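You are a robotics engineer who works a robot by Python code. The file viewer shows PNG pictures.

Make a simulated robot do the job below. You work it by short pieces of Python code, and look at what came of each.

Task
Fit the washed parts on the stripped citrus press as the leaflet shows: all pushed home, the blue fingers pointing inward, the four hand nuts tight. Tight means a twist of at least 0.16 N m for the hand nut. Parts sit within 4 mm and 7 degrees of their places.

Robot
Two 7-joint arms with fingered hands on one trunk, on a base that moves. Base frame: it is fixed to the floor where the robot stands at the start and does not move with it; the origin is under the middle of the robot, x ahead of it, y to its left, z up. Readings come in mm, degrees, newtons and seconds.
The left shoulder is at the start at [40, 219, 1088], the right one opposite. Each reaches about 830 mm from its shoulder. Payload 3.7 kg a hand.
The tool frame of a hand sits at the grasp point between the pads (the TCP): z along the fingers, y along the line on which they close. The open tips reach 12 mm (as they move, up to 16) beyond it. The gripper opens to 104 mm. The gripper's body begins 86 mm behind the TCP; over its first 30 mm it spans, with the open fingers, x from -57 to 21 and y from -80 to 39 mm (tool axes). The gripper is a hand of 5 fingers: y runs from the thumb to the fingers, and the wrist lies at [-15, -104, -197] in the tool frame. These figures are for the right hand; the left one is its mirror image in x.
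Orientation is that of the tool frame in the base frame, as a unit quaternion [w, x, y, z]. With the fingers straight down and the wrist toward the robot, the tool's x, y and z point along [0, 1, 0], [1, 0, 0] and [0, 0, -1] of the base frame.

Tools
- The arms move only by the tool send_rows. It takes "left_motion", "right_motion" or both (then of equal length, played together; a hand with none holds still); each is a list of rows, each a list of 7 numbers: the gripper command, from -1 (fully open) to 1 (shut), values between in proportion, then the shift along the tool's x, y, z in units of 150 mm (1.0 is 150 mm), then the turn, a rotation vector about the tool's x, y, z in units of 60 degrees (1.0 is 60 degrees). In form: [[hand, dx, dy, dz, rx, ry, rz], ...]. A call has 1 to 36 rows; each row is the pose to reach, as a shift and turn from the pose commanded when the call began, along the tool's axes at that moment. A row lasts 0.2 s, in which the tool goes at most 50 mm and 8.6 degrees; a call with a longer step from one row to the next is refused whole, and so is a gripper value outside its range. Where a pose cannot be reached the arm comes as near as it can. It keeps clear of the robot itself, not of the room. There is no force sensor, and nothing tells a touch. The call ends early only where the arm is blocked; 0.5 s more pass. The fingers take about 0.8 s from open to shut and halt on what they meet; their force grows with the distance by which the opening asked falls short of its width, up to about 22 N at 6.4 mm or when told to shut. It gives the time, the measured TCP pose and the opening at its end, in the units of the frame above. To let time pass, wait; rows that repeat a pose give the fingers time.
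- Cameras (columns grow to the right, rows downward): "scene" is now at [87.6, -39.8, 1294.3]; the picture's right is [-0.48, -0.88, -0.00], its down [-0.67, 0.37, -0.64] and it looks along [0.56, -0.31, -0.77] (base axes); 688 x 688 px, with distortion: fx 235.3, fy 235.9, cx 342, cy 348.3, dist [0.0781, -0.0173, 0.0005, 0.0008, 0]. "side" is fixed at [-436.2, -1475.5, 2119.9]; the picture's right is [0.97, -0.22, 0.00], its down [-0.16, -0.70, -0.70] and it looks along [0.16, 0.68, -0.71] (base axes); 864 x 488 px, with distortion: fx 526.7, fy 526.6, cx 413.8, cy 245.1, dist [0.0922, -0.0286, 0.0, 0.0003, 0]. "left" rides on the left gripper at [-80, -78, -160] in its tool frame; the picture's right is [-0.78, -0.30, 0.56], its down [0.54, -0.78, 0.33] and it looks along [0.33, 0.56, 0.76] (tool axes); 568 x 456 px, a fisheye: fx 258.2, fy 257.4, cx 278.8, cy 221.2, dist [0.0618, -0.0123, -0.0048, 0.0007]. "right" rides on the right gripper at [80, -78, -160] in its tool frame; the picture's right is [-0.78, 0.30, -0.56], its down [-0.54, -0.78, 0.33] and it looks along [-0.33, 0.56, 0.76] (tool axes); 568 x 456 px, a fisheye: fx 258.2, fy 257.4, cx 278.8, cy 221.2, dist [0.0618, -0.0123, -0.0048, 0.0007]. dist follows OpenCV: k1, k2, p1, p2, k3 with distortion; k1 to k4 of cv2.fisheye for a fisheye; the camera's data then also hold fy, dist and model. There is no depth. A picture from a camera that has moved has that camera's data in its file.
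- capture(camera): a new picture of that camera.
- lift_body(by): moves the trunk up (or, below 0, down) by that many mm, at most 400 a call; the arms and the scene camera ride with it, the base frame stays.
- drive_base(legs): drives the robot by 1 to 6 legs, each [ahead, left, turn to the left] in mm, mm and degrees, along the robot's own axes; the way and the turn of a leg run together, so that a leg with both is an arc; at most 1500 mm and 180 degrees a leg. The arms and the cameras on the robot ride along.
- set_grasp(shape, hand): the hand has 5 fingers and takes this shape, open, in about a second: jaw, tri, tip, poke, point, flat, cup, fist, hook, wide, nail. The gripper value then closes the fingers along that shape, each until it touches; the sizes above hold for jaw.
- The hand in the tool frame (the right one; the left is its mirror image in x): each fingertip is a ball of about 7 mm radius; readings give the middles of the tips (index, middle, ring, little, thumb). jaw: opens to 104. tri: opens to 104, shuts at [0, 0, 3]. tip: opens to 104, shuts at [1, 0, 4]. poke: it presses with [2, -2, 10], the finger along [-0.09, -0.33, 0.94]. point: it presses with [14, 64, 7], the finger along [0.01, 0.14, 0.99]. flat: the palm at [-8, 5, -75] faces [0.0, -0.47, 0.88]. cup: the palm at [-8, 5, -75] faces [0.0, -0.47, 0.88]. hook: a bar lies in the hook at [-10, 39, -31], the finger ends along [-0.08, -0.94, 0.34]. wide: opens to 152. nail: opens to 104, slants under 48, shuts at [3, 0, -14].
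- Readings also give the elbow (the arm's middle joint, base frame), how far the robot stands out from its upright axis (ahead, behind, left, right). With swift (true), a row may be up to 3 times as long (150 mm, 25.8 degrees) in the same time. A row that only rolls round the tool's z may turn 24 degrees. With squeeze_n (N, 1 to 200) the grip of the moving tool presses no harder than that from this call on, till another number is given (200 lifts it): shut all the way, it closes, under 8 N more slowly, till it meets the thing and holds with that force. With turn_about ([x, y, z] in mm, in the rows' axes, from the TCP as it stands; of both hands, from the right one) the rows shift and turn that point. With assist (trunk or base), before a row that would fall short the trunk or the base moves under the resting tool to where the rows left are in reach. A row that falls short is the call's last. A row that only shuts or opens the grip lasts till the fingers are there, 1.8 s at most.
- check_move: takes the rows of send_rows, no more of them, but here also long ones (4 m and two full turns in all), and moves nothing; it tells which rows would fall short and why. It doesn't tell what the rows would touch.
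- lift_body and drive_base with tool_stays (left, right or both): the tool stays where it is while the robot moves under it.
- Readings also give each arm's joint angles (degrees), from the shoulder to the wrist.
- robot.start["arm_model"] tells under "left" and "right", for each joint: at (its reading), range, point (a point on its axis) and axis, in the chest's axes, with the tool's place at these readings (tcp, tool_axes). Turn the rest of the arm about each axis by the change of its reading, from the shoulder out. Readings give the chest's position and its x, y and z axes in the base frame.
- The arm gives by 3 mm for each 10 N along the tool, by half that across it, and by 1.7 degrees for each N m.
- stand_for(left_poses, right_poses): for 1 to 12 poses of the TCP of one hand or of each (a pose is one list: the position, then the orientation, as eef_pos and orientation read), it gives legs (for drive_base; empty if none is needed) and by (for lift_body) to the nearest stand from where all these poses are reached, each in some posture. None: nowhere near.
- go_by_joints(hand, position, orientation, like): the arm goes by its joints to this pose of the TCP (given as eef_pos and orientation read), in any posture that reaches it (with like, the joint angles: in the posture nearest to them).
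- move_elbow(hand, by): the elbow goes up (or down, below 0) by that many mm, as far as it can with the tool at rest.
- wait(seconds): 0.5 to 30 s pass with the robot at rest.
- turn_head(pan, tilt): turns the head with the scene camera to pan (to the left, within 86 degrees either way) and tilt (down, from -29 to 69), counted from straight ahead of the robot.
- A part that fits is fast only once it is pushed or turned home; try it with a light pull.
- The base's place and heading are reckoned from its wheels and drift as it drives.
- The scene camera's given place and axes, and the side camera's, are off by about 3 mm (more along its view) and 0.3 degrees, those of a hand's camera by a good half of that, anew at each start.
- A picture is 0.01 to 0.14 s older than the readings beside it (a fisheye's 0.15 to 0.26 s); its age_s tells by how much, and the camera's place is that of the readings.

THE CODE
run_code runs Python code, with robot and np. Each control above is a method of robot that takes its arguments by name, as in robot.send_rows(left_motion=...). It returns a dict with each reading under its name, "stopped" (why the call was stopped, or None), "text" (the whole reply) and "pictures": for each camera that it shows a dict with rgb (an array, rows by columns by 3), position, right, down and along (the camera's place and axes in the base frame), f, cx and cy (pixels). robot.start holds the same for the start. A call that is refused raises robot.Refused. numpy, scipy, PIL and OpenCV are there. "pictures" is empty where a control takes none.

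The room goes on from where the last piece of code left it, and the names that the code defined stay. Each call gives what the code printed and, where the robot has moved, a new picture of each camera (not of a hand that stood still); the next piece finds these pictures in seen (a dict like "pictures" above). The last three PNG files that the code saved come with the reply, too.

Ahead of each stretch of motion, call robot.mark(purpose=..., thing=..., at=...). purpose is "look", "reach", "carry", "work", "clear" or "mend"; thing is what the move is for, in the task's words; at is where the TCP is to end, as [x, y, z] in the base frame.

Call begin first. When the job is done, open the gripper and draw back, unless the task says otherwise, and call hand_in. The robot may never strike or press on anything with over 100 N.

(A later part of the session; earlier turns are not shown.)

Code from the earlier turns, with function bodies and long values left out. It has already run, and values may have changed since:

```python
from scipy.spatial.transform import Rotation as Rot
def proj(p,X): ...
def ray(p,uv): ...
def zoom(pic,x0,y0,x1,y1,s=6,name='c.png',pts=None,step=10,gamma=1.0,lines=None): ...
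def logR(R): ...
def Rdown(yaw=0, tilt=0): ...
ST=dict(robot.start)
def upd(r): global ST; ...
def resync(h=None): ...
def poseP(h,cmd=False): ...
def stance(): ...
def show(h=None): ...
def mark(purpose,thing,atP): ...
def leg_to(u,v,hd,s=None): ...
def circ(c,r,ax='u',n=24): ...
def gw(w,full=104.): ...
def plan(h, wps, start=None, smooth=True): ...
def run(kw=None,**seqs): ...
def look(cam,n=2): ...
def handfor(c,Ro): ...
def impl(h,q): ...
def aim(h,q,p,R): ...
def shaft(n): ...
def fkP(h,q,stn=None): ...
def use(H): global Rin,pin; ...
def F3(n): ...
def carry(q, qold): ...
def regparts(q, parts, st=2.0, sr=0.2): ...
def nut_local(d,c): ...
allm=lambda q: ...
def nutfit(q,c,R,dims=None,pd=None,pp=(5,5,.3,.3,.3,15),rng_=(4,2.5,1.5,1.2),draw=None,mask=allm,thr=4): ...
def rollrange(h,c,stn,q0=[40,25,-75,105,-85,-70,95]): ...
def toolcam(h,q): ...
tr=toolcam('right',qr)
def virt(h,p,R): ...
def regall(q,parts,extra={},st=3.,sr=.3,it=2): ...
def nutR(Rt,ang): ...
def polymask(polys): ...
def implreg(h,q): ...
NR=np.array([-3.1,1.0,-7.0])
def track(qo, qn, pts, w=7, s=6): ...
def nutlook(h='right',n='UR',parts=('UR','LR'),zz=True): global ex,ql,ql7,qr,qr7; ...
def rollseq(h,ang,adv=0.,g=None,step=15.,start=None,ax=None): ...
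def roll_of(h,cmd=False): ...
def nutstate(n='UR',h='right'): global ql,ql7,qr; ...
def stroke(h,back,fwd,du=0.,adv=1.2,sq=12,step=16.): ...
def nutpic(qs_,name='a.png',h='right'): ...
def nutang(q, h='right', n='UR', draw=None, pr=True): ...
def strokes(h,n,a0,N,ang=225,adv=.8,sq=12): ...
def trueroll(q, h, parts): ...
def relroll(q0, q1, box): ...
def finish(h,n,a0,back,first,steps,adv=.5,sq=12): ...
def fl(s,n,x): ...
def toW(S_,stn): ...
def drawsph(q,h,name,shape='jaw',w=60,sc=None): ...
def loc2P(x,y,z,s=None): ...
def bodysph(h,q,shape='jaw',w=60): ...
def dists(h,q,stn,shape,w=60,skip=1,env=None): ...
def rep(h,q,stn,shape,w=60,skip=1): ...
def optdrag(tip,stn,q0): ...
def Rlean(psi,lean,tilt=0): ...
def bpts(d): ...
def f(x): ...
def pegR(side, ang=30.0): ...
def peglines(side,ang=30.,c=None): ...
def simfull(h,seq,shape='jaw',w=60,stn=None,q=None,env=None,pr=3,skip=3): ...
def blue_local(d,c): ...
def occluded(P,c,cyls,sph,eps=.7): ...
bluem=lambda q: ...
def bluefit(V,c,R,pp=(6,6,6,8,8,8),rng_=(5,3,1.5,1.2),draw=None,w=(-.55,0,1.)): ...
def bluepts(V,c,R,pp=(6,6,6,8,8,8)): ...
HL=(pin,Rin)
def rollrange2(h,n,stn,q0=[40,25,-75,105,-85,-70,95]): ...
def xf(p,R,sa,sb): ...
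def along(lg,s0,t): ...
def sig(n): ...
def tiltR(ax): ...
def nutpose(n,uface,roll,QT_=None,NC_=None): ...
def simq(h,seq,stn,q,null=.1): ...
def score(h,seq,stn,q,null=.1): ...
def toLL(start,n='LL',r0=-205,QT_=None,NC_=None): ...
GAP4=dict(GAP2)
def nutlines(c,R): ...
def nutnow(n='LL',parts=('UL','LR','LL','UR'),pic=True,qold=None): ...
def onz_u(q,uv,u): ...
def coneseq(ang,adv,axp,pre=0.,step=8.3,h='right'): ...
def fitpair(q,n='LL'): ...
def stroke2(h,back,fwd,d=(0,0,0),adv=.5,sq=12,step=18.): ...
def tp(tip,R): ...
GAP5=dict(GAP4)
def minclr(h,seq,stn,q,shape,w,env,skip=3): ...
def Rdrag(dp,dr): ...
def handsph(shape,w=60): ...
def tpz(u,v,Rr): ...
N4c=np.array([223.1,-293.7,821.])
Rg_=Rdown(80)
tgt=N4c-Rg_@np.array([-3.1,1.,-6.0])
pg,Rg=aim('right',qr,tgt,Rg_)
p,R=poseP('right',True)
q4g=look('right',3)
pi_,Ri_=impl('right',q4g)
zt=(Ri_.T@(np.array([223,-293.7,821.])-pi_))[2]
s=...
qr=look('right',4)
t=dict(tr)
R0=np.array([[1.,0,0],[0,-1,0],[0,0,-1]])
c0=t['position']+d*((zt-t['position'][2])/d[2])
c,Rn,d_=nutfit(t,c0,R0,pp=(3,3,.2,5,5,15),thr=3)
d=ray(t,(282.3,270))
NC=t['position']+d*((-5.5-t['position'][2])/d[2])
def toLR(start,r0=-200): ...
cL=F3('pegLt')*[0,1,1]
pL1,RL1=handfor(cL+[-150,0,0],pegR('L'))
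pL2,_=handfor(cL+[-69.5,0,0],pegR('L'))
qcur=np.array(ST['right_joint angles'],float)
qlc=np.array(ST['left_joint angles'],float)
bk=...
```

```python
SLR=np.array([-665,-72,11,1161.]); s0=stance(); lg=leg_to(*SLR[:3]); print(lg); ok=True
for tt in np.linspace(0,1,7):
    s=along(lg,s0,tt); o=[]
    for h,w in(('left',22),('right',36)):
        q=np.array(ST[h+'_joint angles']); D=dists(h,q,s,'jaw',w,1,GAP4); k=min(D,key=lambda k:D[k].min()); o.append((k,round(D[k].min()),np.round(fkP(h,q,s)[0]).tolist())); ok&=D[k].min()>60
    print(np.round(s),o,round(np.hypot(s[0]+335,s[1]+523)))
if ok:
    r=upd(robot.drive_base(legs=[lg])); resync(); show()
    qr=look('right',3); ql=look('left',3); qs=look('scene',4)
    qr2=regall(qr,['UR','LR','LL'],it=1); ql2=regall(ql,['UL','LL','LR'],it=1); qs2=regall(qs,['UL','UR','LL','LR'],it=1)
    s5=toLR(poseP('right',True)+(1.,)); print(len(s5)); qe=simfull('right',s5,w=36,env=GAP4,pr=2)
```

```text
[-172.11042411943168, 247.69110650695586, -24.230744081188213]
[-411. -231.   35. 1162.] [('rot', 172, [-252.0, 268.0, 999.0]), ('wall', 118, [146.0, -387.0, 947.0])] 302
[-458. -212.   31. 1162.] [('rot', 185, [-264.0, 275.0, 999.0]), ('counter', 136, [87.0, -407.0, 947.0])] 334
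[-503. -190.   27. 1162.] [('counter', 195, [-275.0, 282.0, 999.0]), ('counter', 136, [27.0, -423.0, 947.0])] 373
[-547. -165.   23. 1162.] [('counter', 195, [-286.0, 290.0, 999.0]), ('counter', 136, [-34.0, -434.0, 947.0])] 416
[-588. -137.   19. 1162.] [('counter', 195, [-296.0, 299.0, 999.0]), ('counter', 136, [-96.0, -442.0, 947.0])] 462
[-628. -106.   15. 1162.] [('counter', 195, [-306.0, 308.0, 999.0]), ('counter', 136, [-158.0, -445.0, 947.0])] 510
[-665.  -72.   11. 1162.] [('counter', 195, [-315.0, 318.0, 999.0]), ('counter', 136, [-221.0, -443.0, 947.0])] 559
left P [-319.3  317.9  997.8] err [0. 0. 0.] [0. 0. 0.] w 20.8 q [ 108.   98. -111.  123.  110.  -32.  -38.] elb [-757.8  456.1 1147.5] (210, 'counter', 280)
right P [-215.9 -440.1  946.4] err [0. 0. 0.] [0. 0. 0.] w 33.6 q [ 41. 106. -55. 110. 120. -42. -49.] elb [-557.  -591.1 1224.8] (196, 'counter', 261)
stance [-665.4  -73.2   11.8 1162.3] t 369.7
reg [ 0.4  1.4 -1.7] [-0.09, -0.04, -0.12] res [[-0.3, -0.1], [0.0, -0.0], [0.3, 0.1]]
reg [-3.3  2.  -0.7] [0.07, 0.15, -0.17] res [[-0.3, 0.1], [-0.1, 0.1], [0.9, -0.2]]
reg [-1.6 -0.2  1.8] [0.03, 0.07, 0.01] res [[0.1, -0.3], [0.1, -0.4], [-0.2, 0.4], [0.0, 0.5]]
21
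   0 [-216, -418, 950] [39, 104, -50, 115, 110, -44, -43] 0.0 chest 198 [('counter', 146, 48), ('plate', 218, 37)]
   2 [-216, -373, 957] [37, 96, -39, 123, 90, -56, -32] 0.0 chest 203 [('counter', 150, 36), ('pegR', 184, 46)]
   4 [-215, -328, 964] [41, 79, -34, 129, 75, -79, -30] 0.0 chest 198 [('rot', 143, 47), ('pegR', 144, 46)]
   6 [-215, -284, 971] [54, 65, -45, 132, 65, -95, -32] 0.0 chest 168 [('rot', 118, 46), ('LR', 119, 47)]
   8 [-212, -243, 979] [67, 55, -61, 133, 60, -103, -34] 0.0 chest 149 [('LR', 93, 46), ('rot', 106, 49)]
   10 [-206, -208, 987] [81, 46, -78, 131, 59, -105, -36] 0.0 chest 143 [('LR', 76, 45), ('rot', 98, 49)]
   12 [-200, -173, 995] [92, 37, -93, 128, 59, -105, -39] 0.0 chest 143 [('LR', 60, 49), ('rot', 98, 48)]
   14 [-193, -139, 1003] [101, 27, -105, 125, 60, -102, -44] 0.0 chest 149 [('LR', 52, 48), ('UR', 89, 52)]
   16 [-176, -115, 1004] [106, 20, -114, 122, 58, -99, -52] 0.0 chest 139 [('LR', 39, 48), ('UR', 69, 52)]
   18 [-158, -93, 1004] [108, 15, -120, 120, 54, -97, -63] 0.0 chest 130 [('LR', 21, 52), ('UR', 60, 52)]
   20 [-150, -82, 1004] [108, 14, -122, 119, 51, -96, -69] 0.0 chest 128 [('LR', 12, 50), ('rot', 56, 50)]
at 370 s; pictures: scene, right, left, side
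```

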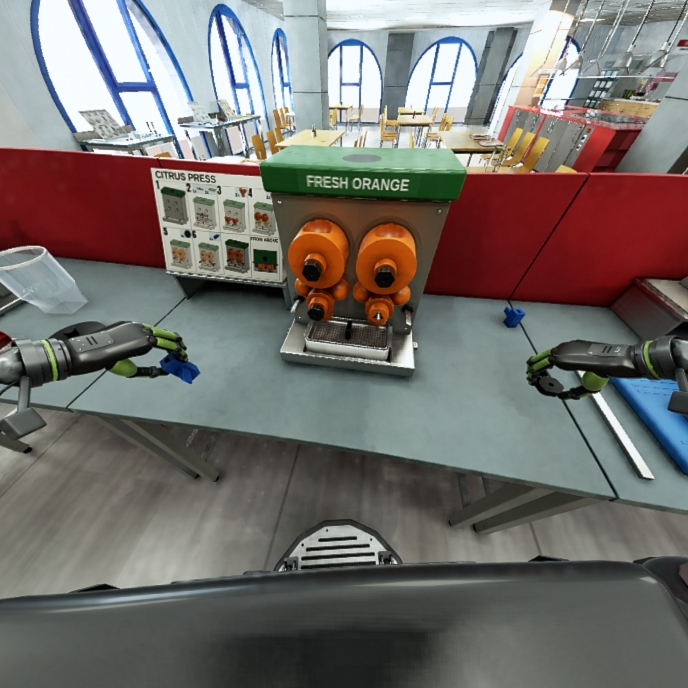

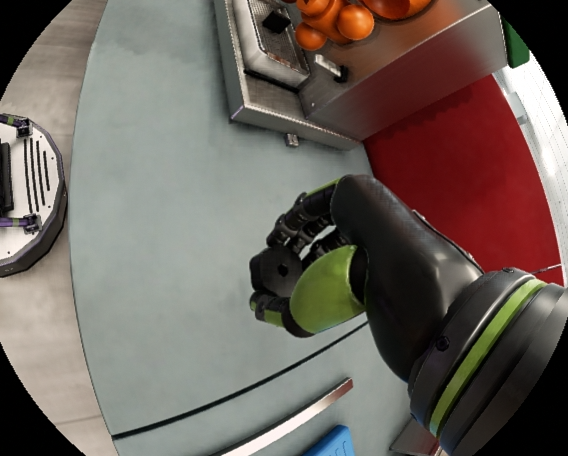

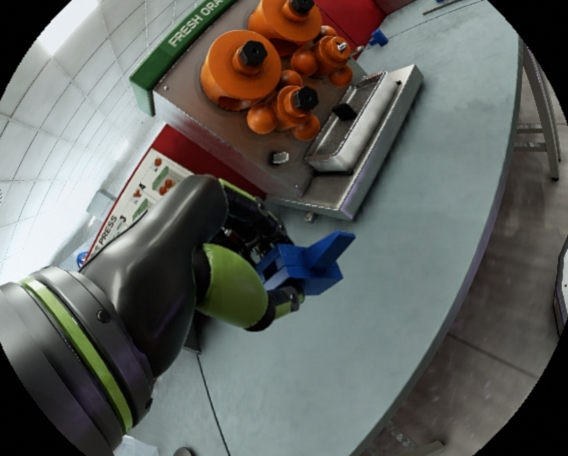

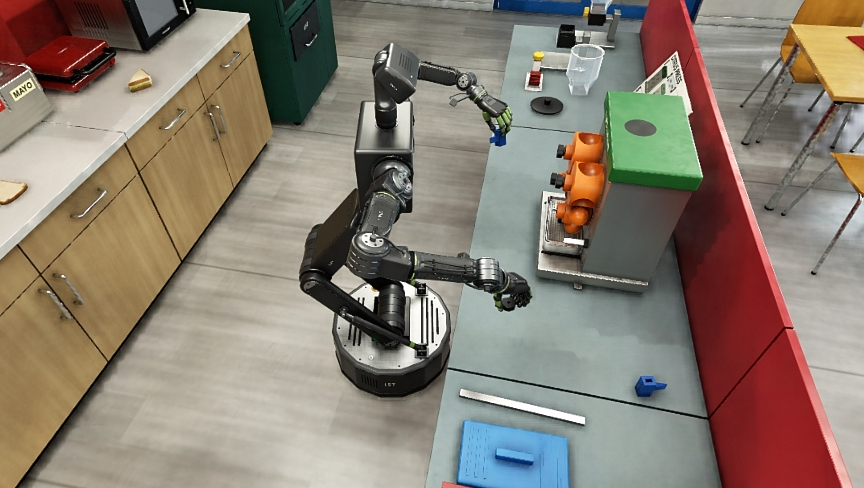

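```python
off=np.array([0,-2.,-1.]); s5=[(p+off*(i+1)/len(s5),R,g) for i,(p,R,g) in enumerate(toLR(poseP('right',True)+(1.,),r0=-203))]
mark('carry','hand nut 4',nutpose('LR',-129,-203,np.eye(3))[0])
r=run(right=s5); show('right'); print(ST['right_fingertips'])
qr=look('right',4); qr2=regall(qr,['UR','LR','LL'],it=1); qr2,off=nutnow('LR',('UR','LR','LL'),qold=qr2)
ql=look('left',5); ql2=regall(ql,['UL','LL','LR','UR'],it=1)
pi2,Ri2=implreg('right',qr2)
uv=proj(ql2,shaft('LR')+[-130,0,0])[0]; zoom(ql2,uv[0]-25,uv[1]-22,uv[0]+25,uv[1]+22,18,'b.png',gamma=.5,step=5,lines=nutlines(pi2+Ri2@NC,Ri2@Rn)+[circ(shaft('LR')+[-118.2,0,0],4.3,'u',24),circ(shaft('LR')+[-103.5,0,0],22,'u',36),np.array([shaft('LR')+[-103,0,0],shaft('LR')+[-170,0,0]])])
zoom(ql2,uv[0]-25,uv[1]-22,uv[0]+25,uv[1]+22,18,'c.png',gamma=.45,step=5)
```

```text
right P [-149.9  -86.1 1002. ] err [-0.4 -2.1 -0.7] [ 0.2  0.3 -0.1] w 33.5 q [ 105.   14. -119.  118.   50. -101.  -73.] elb [-272.8 -280.1 1230.5] (131, 'shR', 143)
stance [-664.2  -71.9   11.8 1161.2] t 374.8
[[5.5, 23.2, 4.0], [-10.3, 24.5, 3.9], [-27.8, 17.5, 1.4], [-42.2, 19.7, -12.7], [1.3, -25.0, 1.7]]
reg [0.1 3.5 3.7] [0.04, -0.13, -0.21] res [[-0.1, 0.3], [0.5, -0.1], [-0.5, -0.1]]
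reg [0.4 3.5 3.7] [0.03, -0.12, -0.19] hub res [-0.3  0.5] nut [-156.    -1.     0.6] axis [-1.0, 0.005, -0.001] | fit in tool [-4.9  3.  -5.5] [-0.002, 0.074, -0.997]
reg [-3.6  2.8  0.4] [-0.05, 0.04, -0.15] res [[-0.3, 0.3], [-0.0, 0.0], [0.6, 0.1], [-0.1, -0.5]]
at 375 s; pictures: scene, right, side, a.png, b.png, c.png
```

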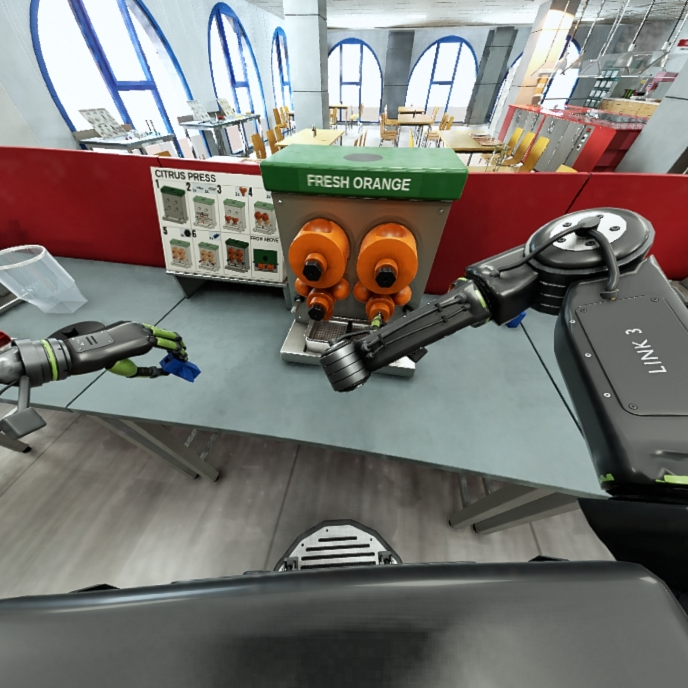

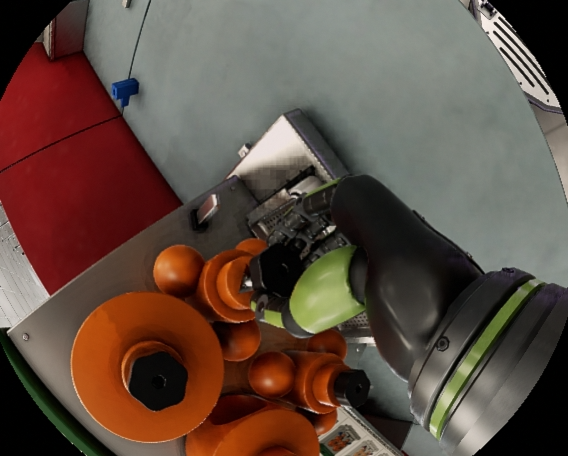

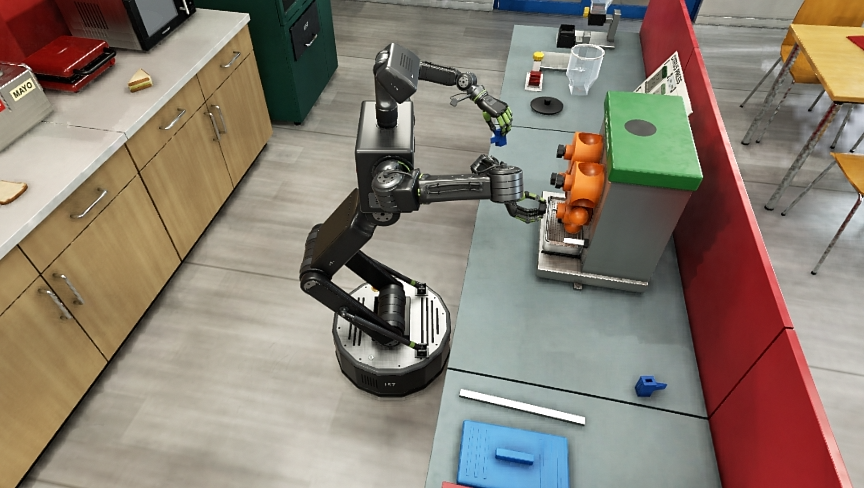

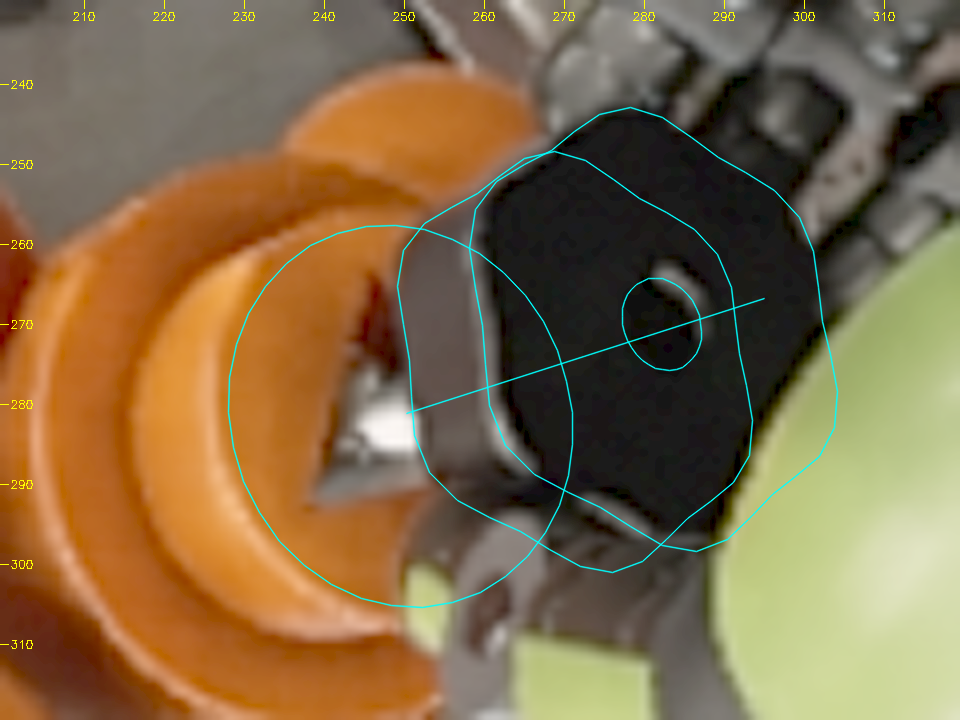

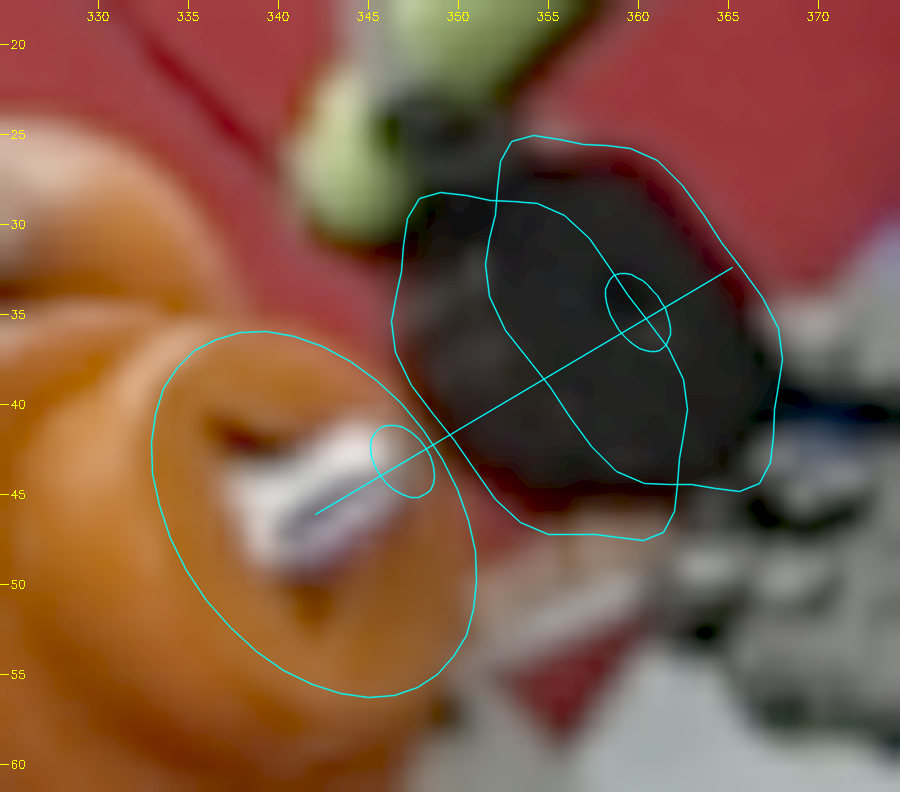

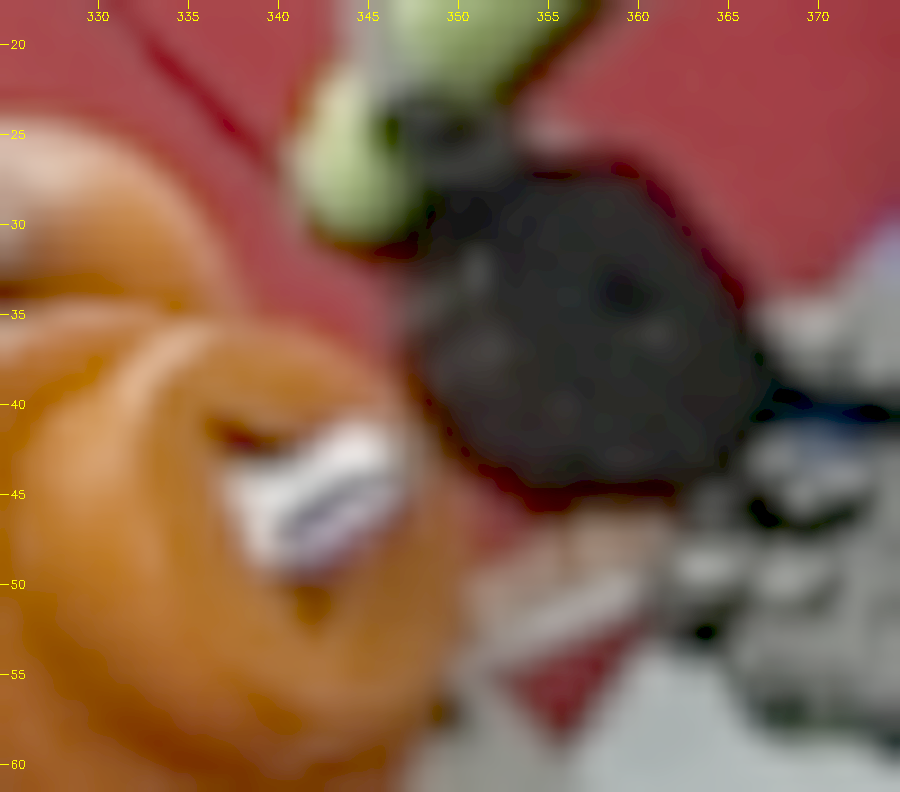

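```python
p,R=poseP('right',True)
r=run(right=plan('right',[(p+[10,1.0,-.1],None,None,5),(p+[26.5,1.0,-.1],None,None,2.7)],smooth=False)); show('right'); print(ST['right_fingertips'])
qr2,off=nutnow('LR',('UR','LR','LL'),qold=qr2)
ql=look('left',5); ql2=carry(ql,ql2); pi2,Ri2=implreg('right',qr2)
uv=proj(ql2,shaft('LR')+[-120,0,0])[0]; zoom(ql2,uv[0]-25,uv[1]-22,uv[0]+25,uv[1]+22,18,'b.png',gamma=.5,step=5,lines=nutlines(pi2+Ri2@NC,Ri2@Rn)+[np.array([shaft('LR')+[-103,0,0],shaft('LR')+[-170,0,0]])])
```

```text
right P [-120.9  -85.  1001.1] err [ 2.1 -2.1 -1.5] [-0.   0.2 -0.1] w 32.9 q [ 105.   16. -119.  114.   49.  -97.  -77.] elb [-270.7 -286.4 1233.3] (133, 'shR', 116)
stance [-663.9  -71.5   11.8 1161.2] t 377.3
[[5.5, 23.2, 4.0], [-10.3, 24.5, 3.9], [-27.8, 17.5, 1.4], [-42.2, 19.7, -12.7], [-0.1, -26.3, 2.5]]
reg [1.  5.4 1.5] [-0.4, -0.25, -0.11] hub res [1.8 1.4] nut [-125.9    1.5   -0. ] axis [-1.0, 0.004, -0.002] | fit in tool [-5.9  3.  -5.5] [-0.031, 0.035, -0.999]
at 377 s; pictures: scene, right, side, a.png, b.png
```

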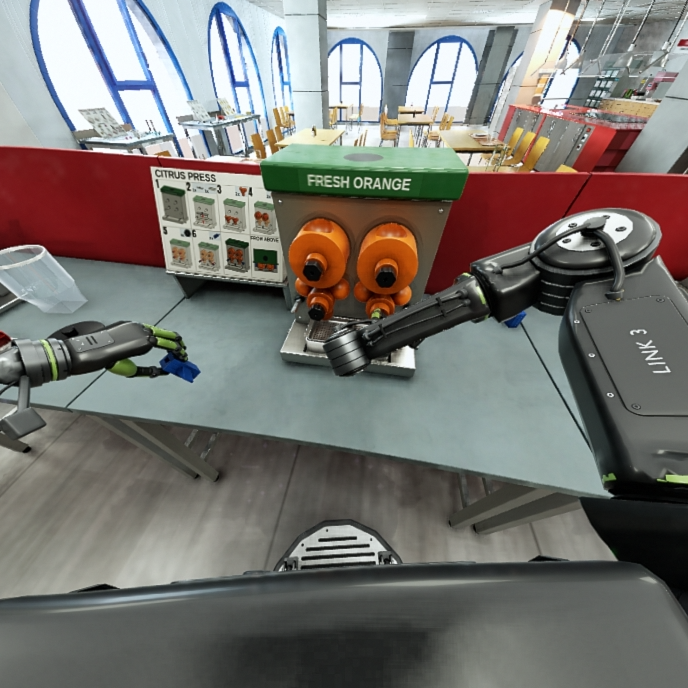

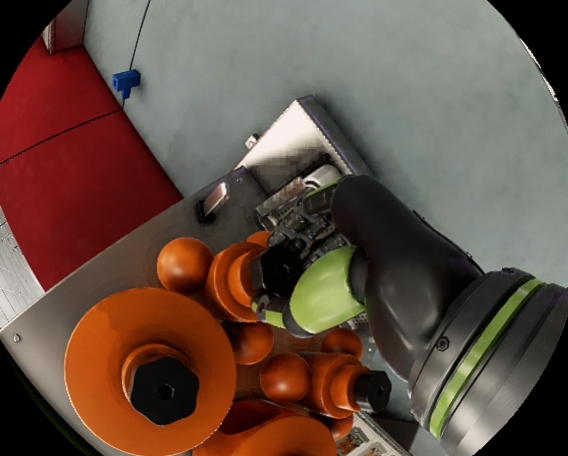

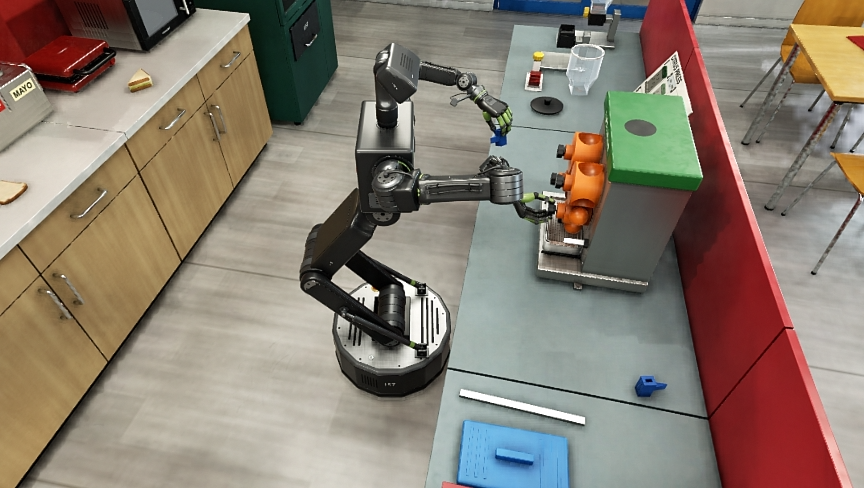

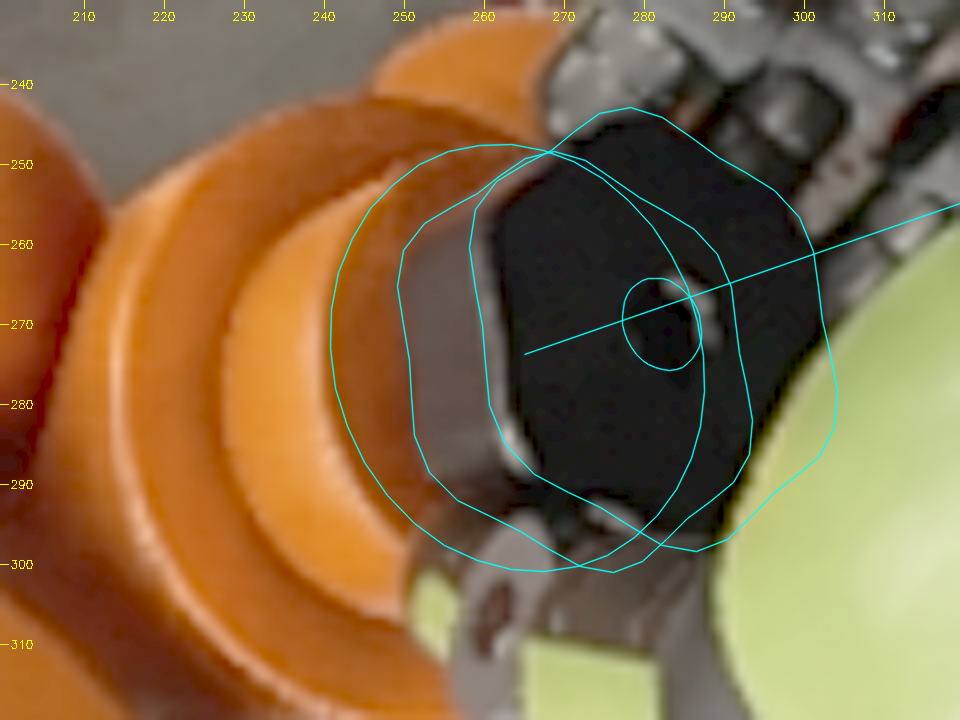

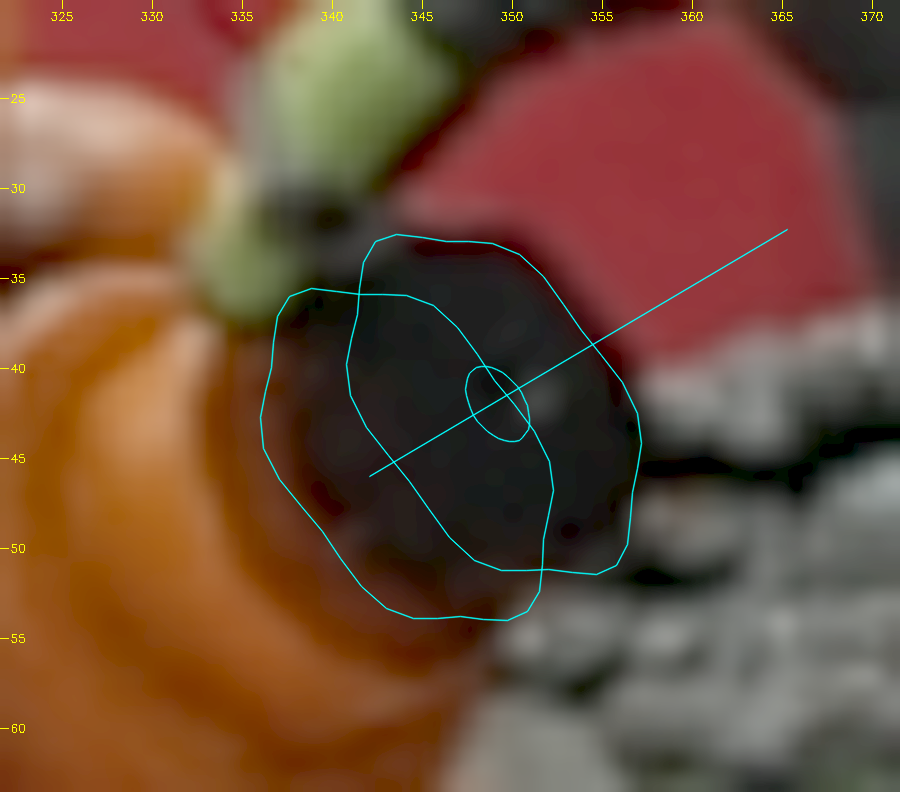

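```python
s=rollseq('right',228,adv=.8,g=1.0,step=13,ax=np.array([-3.8,-.2,0])); print(score('right',s,stance(),np.array(ST['right_joint angles'],float)))
mark('work','hand nut 4',s[-1][0])
r=run({'squeeze_n':12},right=s); show('right'); print(ST['right_fingertips'])
qa=look('right',3); nutang(qa,'right','LR')
p,R=poseP('right',True); r=run(right=[(p+[-2.5,0,0],R,1.),(p+[-6,0,0],R,1.)]); show('right'); print(ST['right_fingertips'])
qb=look('right',3); hub,dz,a0=nutang(qb,'right','LR'); nutpic([qa,qb])
```

```text
({'q6': -44, 'ch': 74, 'mg': 15, 'e': np.float64(0.0), 'dq': 16}, array([ 20.9,  13.4, -52.7,  97. , -97.2, -79.5, 116.5]))
right P [-119.4  -75.9 1001.9] err [ 2.8  0.2 -1.2] [ 0.2 -0.2  0. ] w 31.8 q [ 34.  20. -70.  97. -85. -95. 117.] elb [-393.5 -334.7  913.6] (103, 'counter', 41)
stance [-664.2  -71.4   11.8 1161.7] t 381.8
[[4.4, 22.0, 3.7], [-10.3, 24.5, 3.9], [-27.8, 17.5, 1.4], [-42.2, 19.7, -12.7], [-0.1, -26.3, 2.5]]
hub in tool [-5.  -0.9 18.7] nut face before hub 25.25 lobe at 4 score 4.07
right P [-122.9  -75.8 1002.7] err [ 5.3  0.2 -0.4] [ 0.2 -0.1  0.1] w 30.8 q [ 34.  20. -70.  97. -85. -95. 116.] elb [-392.2 -334.4  912. ] (103, 'counter', 43)
stance [-663.   -72.7   11.8 1161.7] t 382.4
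[[5.8, 21.1, 4.0], [-10.0, 23.6, 3.7], [-27.8, 17.5, 1.4], [-42.2, 19.7, -12.7], [-0.6, -26.2, 4.4]]
hub in tool [-4.9 -1.4 19.2] nut face before hub 26.25 lobe at 0 score 3.96
at 382 s; pictures: scene, right, side, a.png
```

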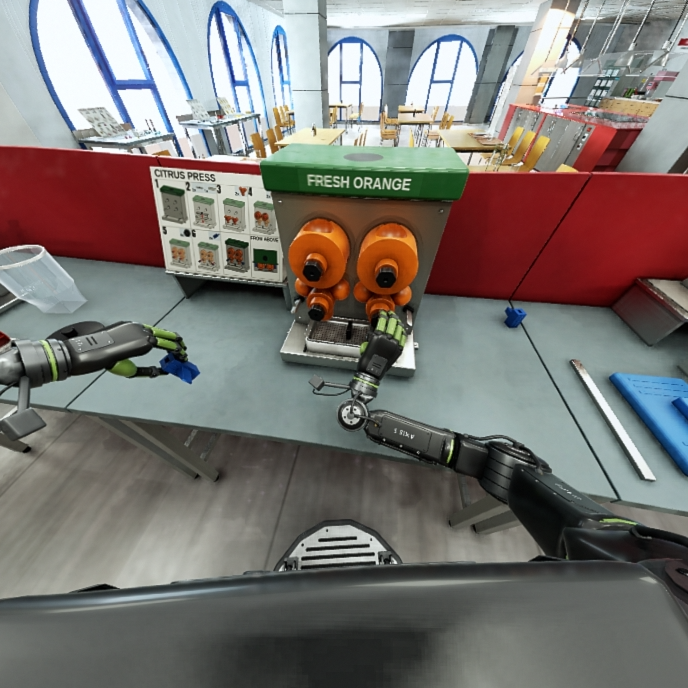

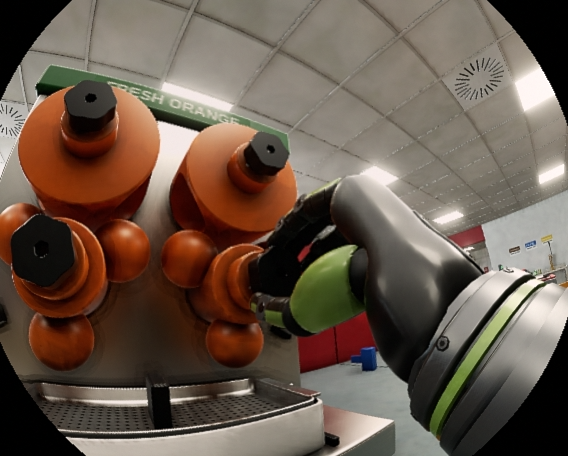

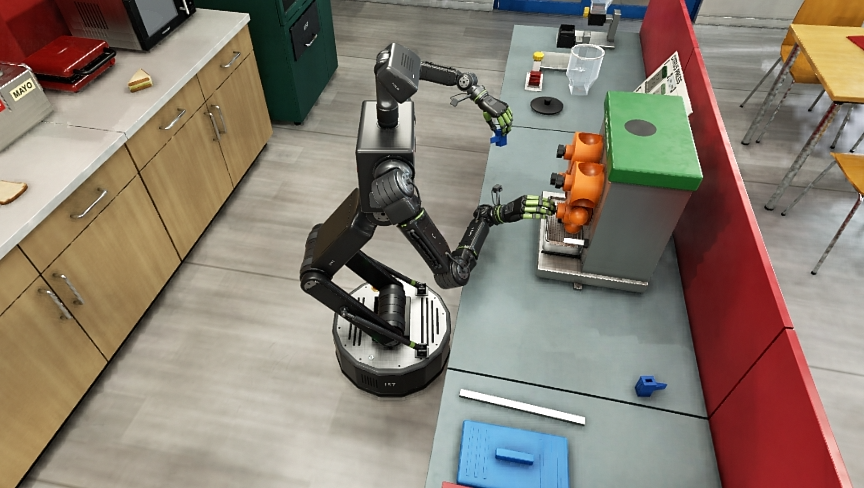

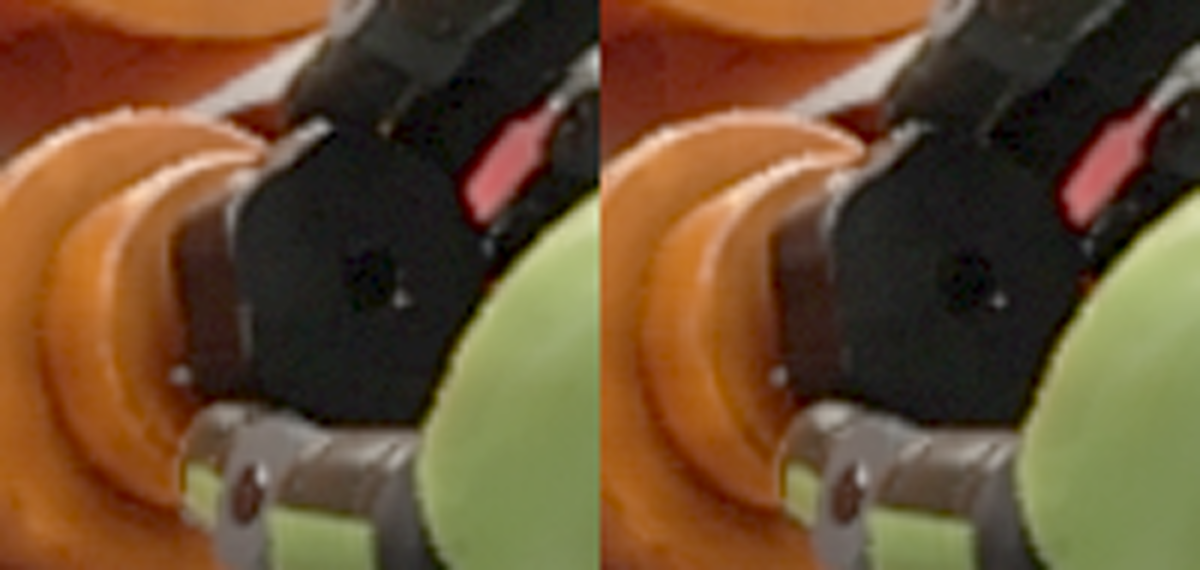

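```python
def stroke3(h,back,fwd,rel=0.,d=(0,0,0),adv=.5,sq=12,step=18.):
    p,R=poseP(h,True); go=gw(60); p=p+[rel,0,0]; s=([(p,R,1.)] if rel else [])+[(p,R,go)]; p=p+np.array(d,float)
    if np.abs(d).max()>0:
        a=rollseq(h,-7,g=go,step=20.,start=(p,R))[-1]; s.append(a); p,R=a[:2]; back=back-7
    b=rollseq(h,-back,g=go,step=20.,start=(p,R)); s+=b+[b[-1],(b[-1][0],b[-1][1],1.0)]
    s+=rollseq(h,fwd,adv=adv,g=1.0,step=step,start=b[-1])
    r=run({'squeeze_n':sq},**{h:s}); show(h); print('roll lag',round(roll_of(h)-roll_of(h,True),2),ST[h+'_fingertips']); return r
a0=2; QQ=[]; R=poseP('right',True)[1]
for i in range(3):
    r=stroke3('right',225,225,rel=5 if i==0 else 0,d=R@[-1.4,0,1.5] if i==0 else (0,0,0),adv=.7)
    q=look('right',3); QQ.append(q); hub,dz,a=nutang(q,'right','LR'); dev=(a-a0-225+30)%60-30; print('  slip',dev); a0=a
    if r.get('stopped') or abs(dev)>9: break
nutpic(QQ)
```

```text
right P [-121.4  -79.1 1002.6] err [-0.4 -1.8  0.1] [-0.1 -0.2 -0.2] w 32.6 q [ 33.  20. -69.  96. -86. -94. 117.] elb [-395.1 -333.5  911.8] (101, 'counter', 41)
stance [-664.1  -72.1   11.8 1162.5] t 390.8
roll lag -0.05 [[6.1, 23.1, 4.0], [-12.7, 21.9, 4.2], [-27.5, 17.2, -0.6], [-42.0, 19.2, -11.5], [1.2, -27.2, 2.9]]
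hub in tool [-1.9 -0.8 17.5] nut face before hub 26.0 lobe at 38 score 3.71
  slip -9
right P [-120.6  -78.4 1002.1] err [-0.3 -1.1 -0.4] [0.2 0.1 0.1] w 30.0 q [ 32.  19. -67.  97. -86. -92. 116.] elb [-395.9 -329.4  905.4] (99, 'counter', 42)
stance [-664.3  -72.    11.8 1161.7] t 399.4
roll lag 0.21 [[5.8, 21.4, 3.6], [-11.0, 23.3, 5.4], [-27.9, 14.9, 1.0], [-43.0, 16.7, -12.5], [0.9, -25.9, 2.2]]
hub in tool [-3.6 -1.5 16.3] nut face before hub 23.5 lobe at 22 score 3.78
  slip -1
right P [-119.5  -77.6 1002.5] err [ 0.1 -0.3 -0. ] [-0.1  0.1  0.2] w 32.3 q [ 31.  19. -66.  96. -87. -91. 116.] elb [-407.4 -330.5  906. ] (97, 'counter', 41)
stance [-664.3  -72.1   11.8 1161.4] t 408.1
roll lag -0.08 [[7.0, 22.5, 4.0], [-11.3, 22.6, 4.3], [-27.6, 17.2, 0.9], [-43.6, 18.6, -12.0], [0.0, -27.1, 2.8]]
hub in tool [-4.  -0.8 16.4] nut face before hub 23.5 lobe at 10 score 3.93
  slip 3
at 408 s; pictures: scene, right, side, a.png
```

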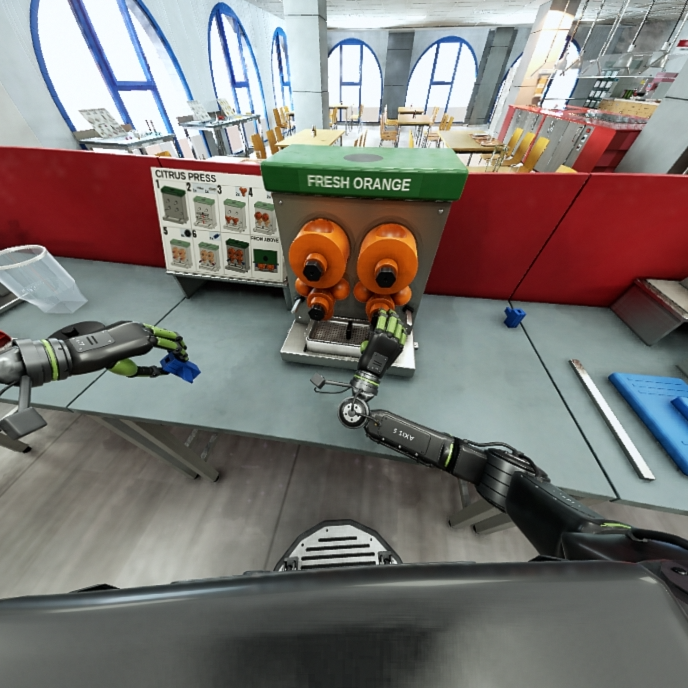

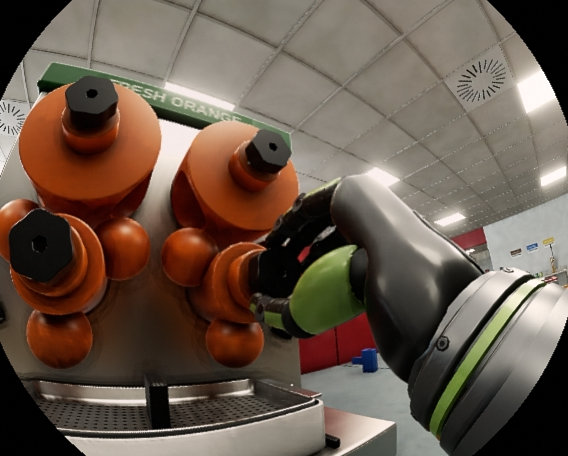

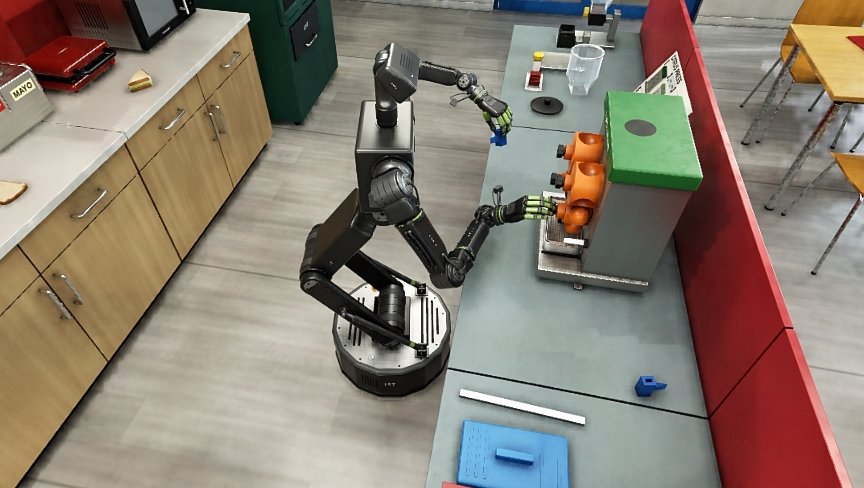

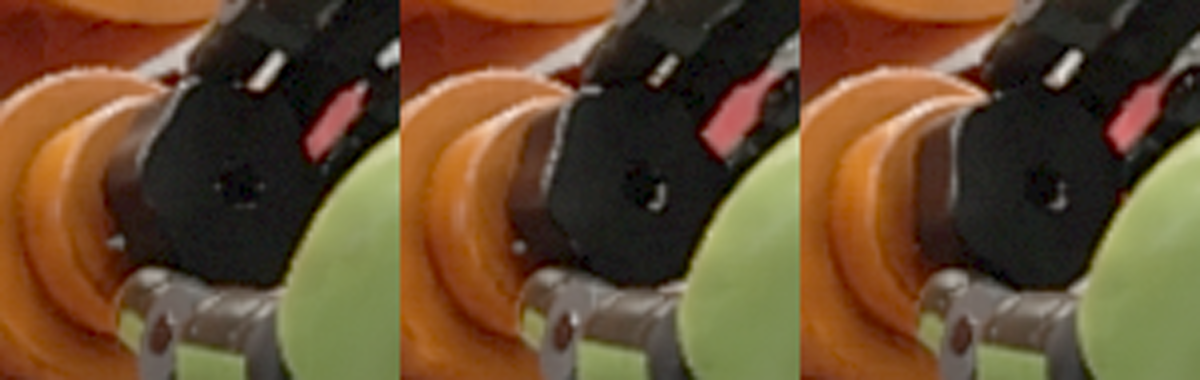

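```python
out,a=finish('right','LR',a0,225,175,[25,25],adv=.6,sq=13)
nutpic(out)
```

```text
right P [-119.6  -77.6  997.9] err [-0.6 -1.4 -2.4] [ 0.2  0.1 -0.1] w 30.9 q [ 35.  36. -72. 108. -84. -68.  81.] elb [-390.5 -418.2  946.7] (151, 'counter', 53)
stance [-663.9  -72.9   11.8 1160.7] t 415.9
roll lag 0.2 [[6.1, 21.3, 4.3], [-10.5, 22.6, 4.5], [-28.4, 16.2, 0.7], [-42.2, 18.3, -11.8], [1.4, -26.1, 3.1]]
hub in tool [-2.4 -0.7 15.9] nut face before hub 24.25 lobe at 50 score 3.22
   slip -5
hub in tool [-3.1 -1.1 16.1] nut face before hub 24.0 lobe at 56 score 3.59
   roll 0 lag -0.09 slip 1 [[6.1, 21.3, 4.3], [-11.2, 22.7, 3.7], [-28.4, 16.2, 0.7], [-42.2, 18.3, -11.8], [1.4, -26.1, 3.1]]
hub in tool [-5.9 -0.3 15.9] nut face before hub 23.25 lobe at 34 score 3.54
   roll 25 lag -0.94 slip -21 [[7.8, 21.2, 4.4], [-10.1, 24.1, 4.2], [-28.4, 16.2, 0.7], [-42.2, 18.3, -11.8], [-7.2, -25.0, 1.9]]
at 418 s; pictures: scene, side, a.png
```

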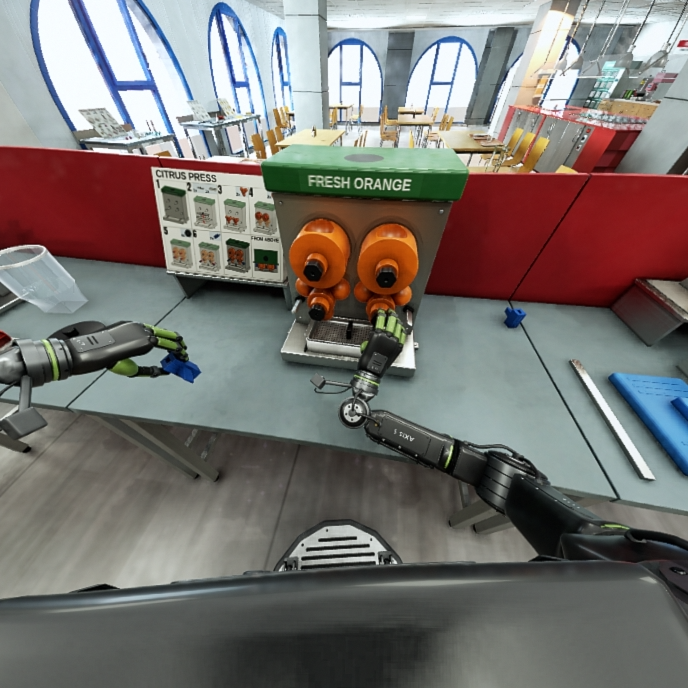

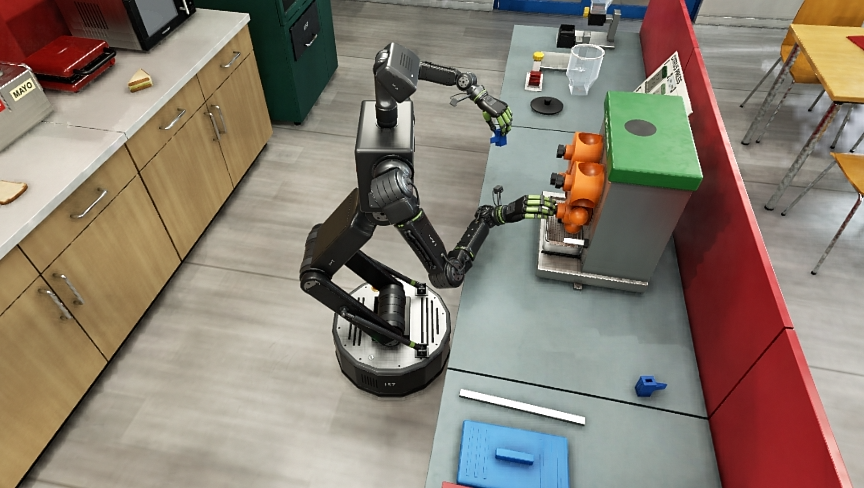

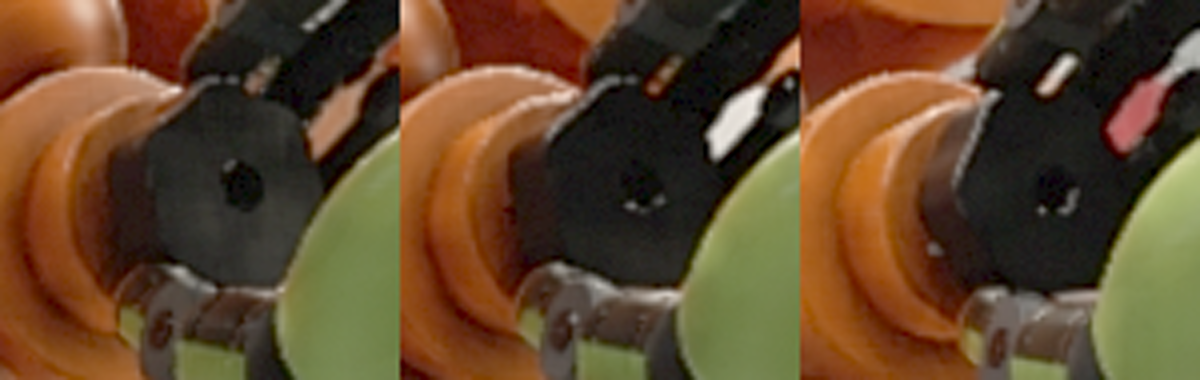

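```python
s=rollseq('right',15,adv=0,step=10); print(score('right',s,stance(),np.array(ST['right_joint angles'],float)))
r=run(right=s); show('right'); print('lag',round(roll_of('right')-roll_of('right',True),2),ST['right_fingertips'])
q=look('right',3); hub,dz,a2=nutang(q,'right','LR'); print('turned in hand',(a2-a+30)%60-30); nutpic([out[-1],q])
```

```text
({'q6': -88, 'ch': 65, 'mg': 26, 'e': np.float64(0.0), 'dq': 5}, array([ 24.3,  10.5, -54.5,  94.5, -91.5, -88.3, 126.1]))
right P [-118.3  -84.1  999.3] err [ 0.5 -6.1 -3.6] [-0.5  0.1  0. ] w 29.6 q [ 29.  14. -61.  95. -87. -94. 126.] elb [-413.1 -306.2  893. ] (79, 'counter', 48)
stance [-663.5  -72.4   11.8 1160.6] t 418.9
lag -0.48 [[4.1, 22.7, 4.2], [-11.3, 20.6, 3.8], [-28.4, 16.2, 0.7], [-42.2, 18.3, -11.8], [-5.4, -26.5, 3.5]]
hub in tool [ 0.2 -1.3 15.9] nut face before hub 22.25 lobe at 18 score 4.08
turned in hand -16
at 419 s; pictures: scene, right, side, a.png
```

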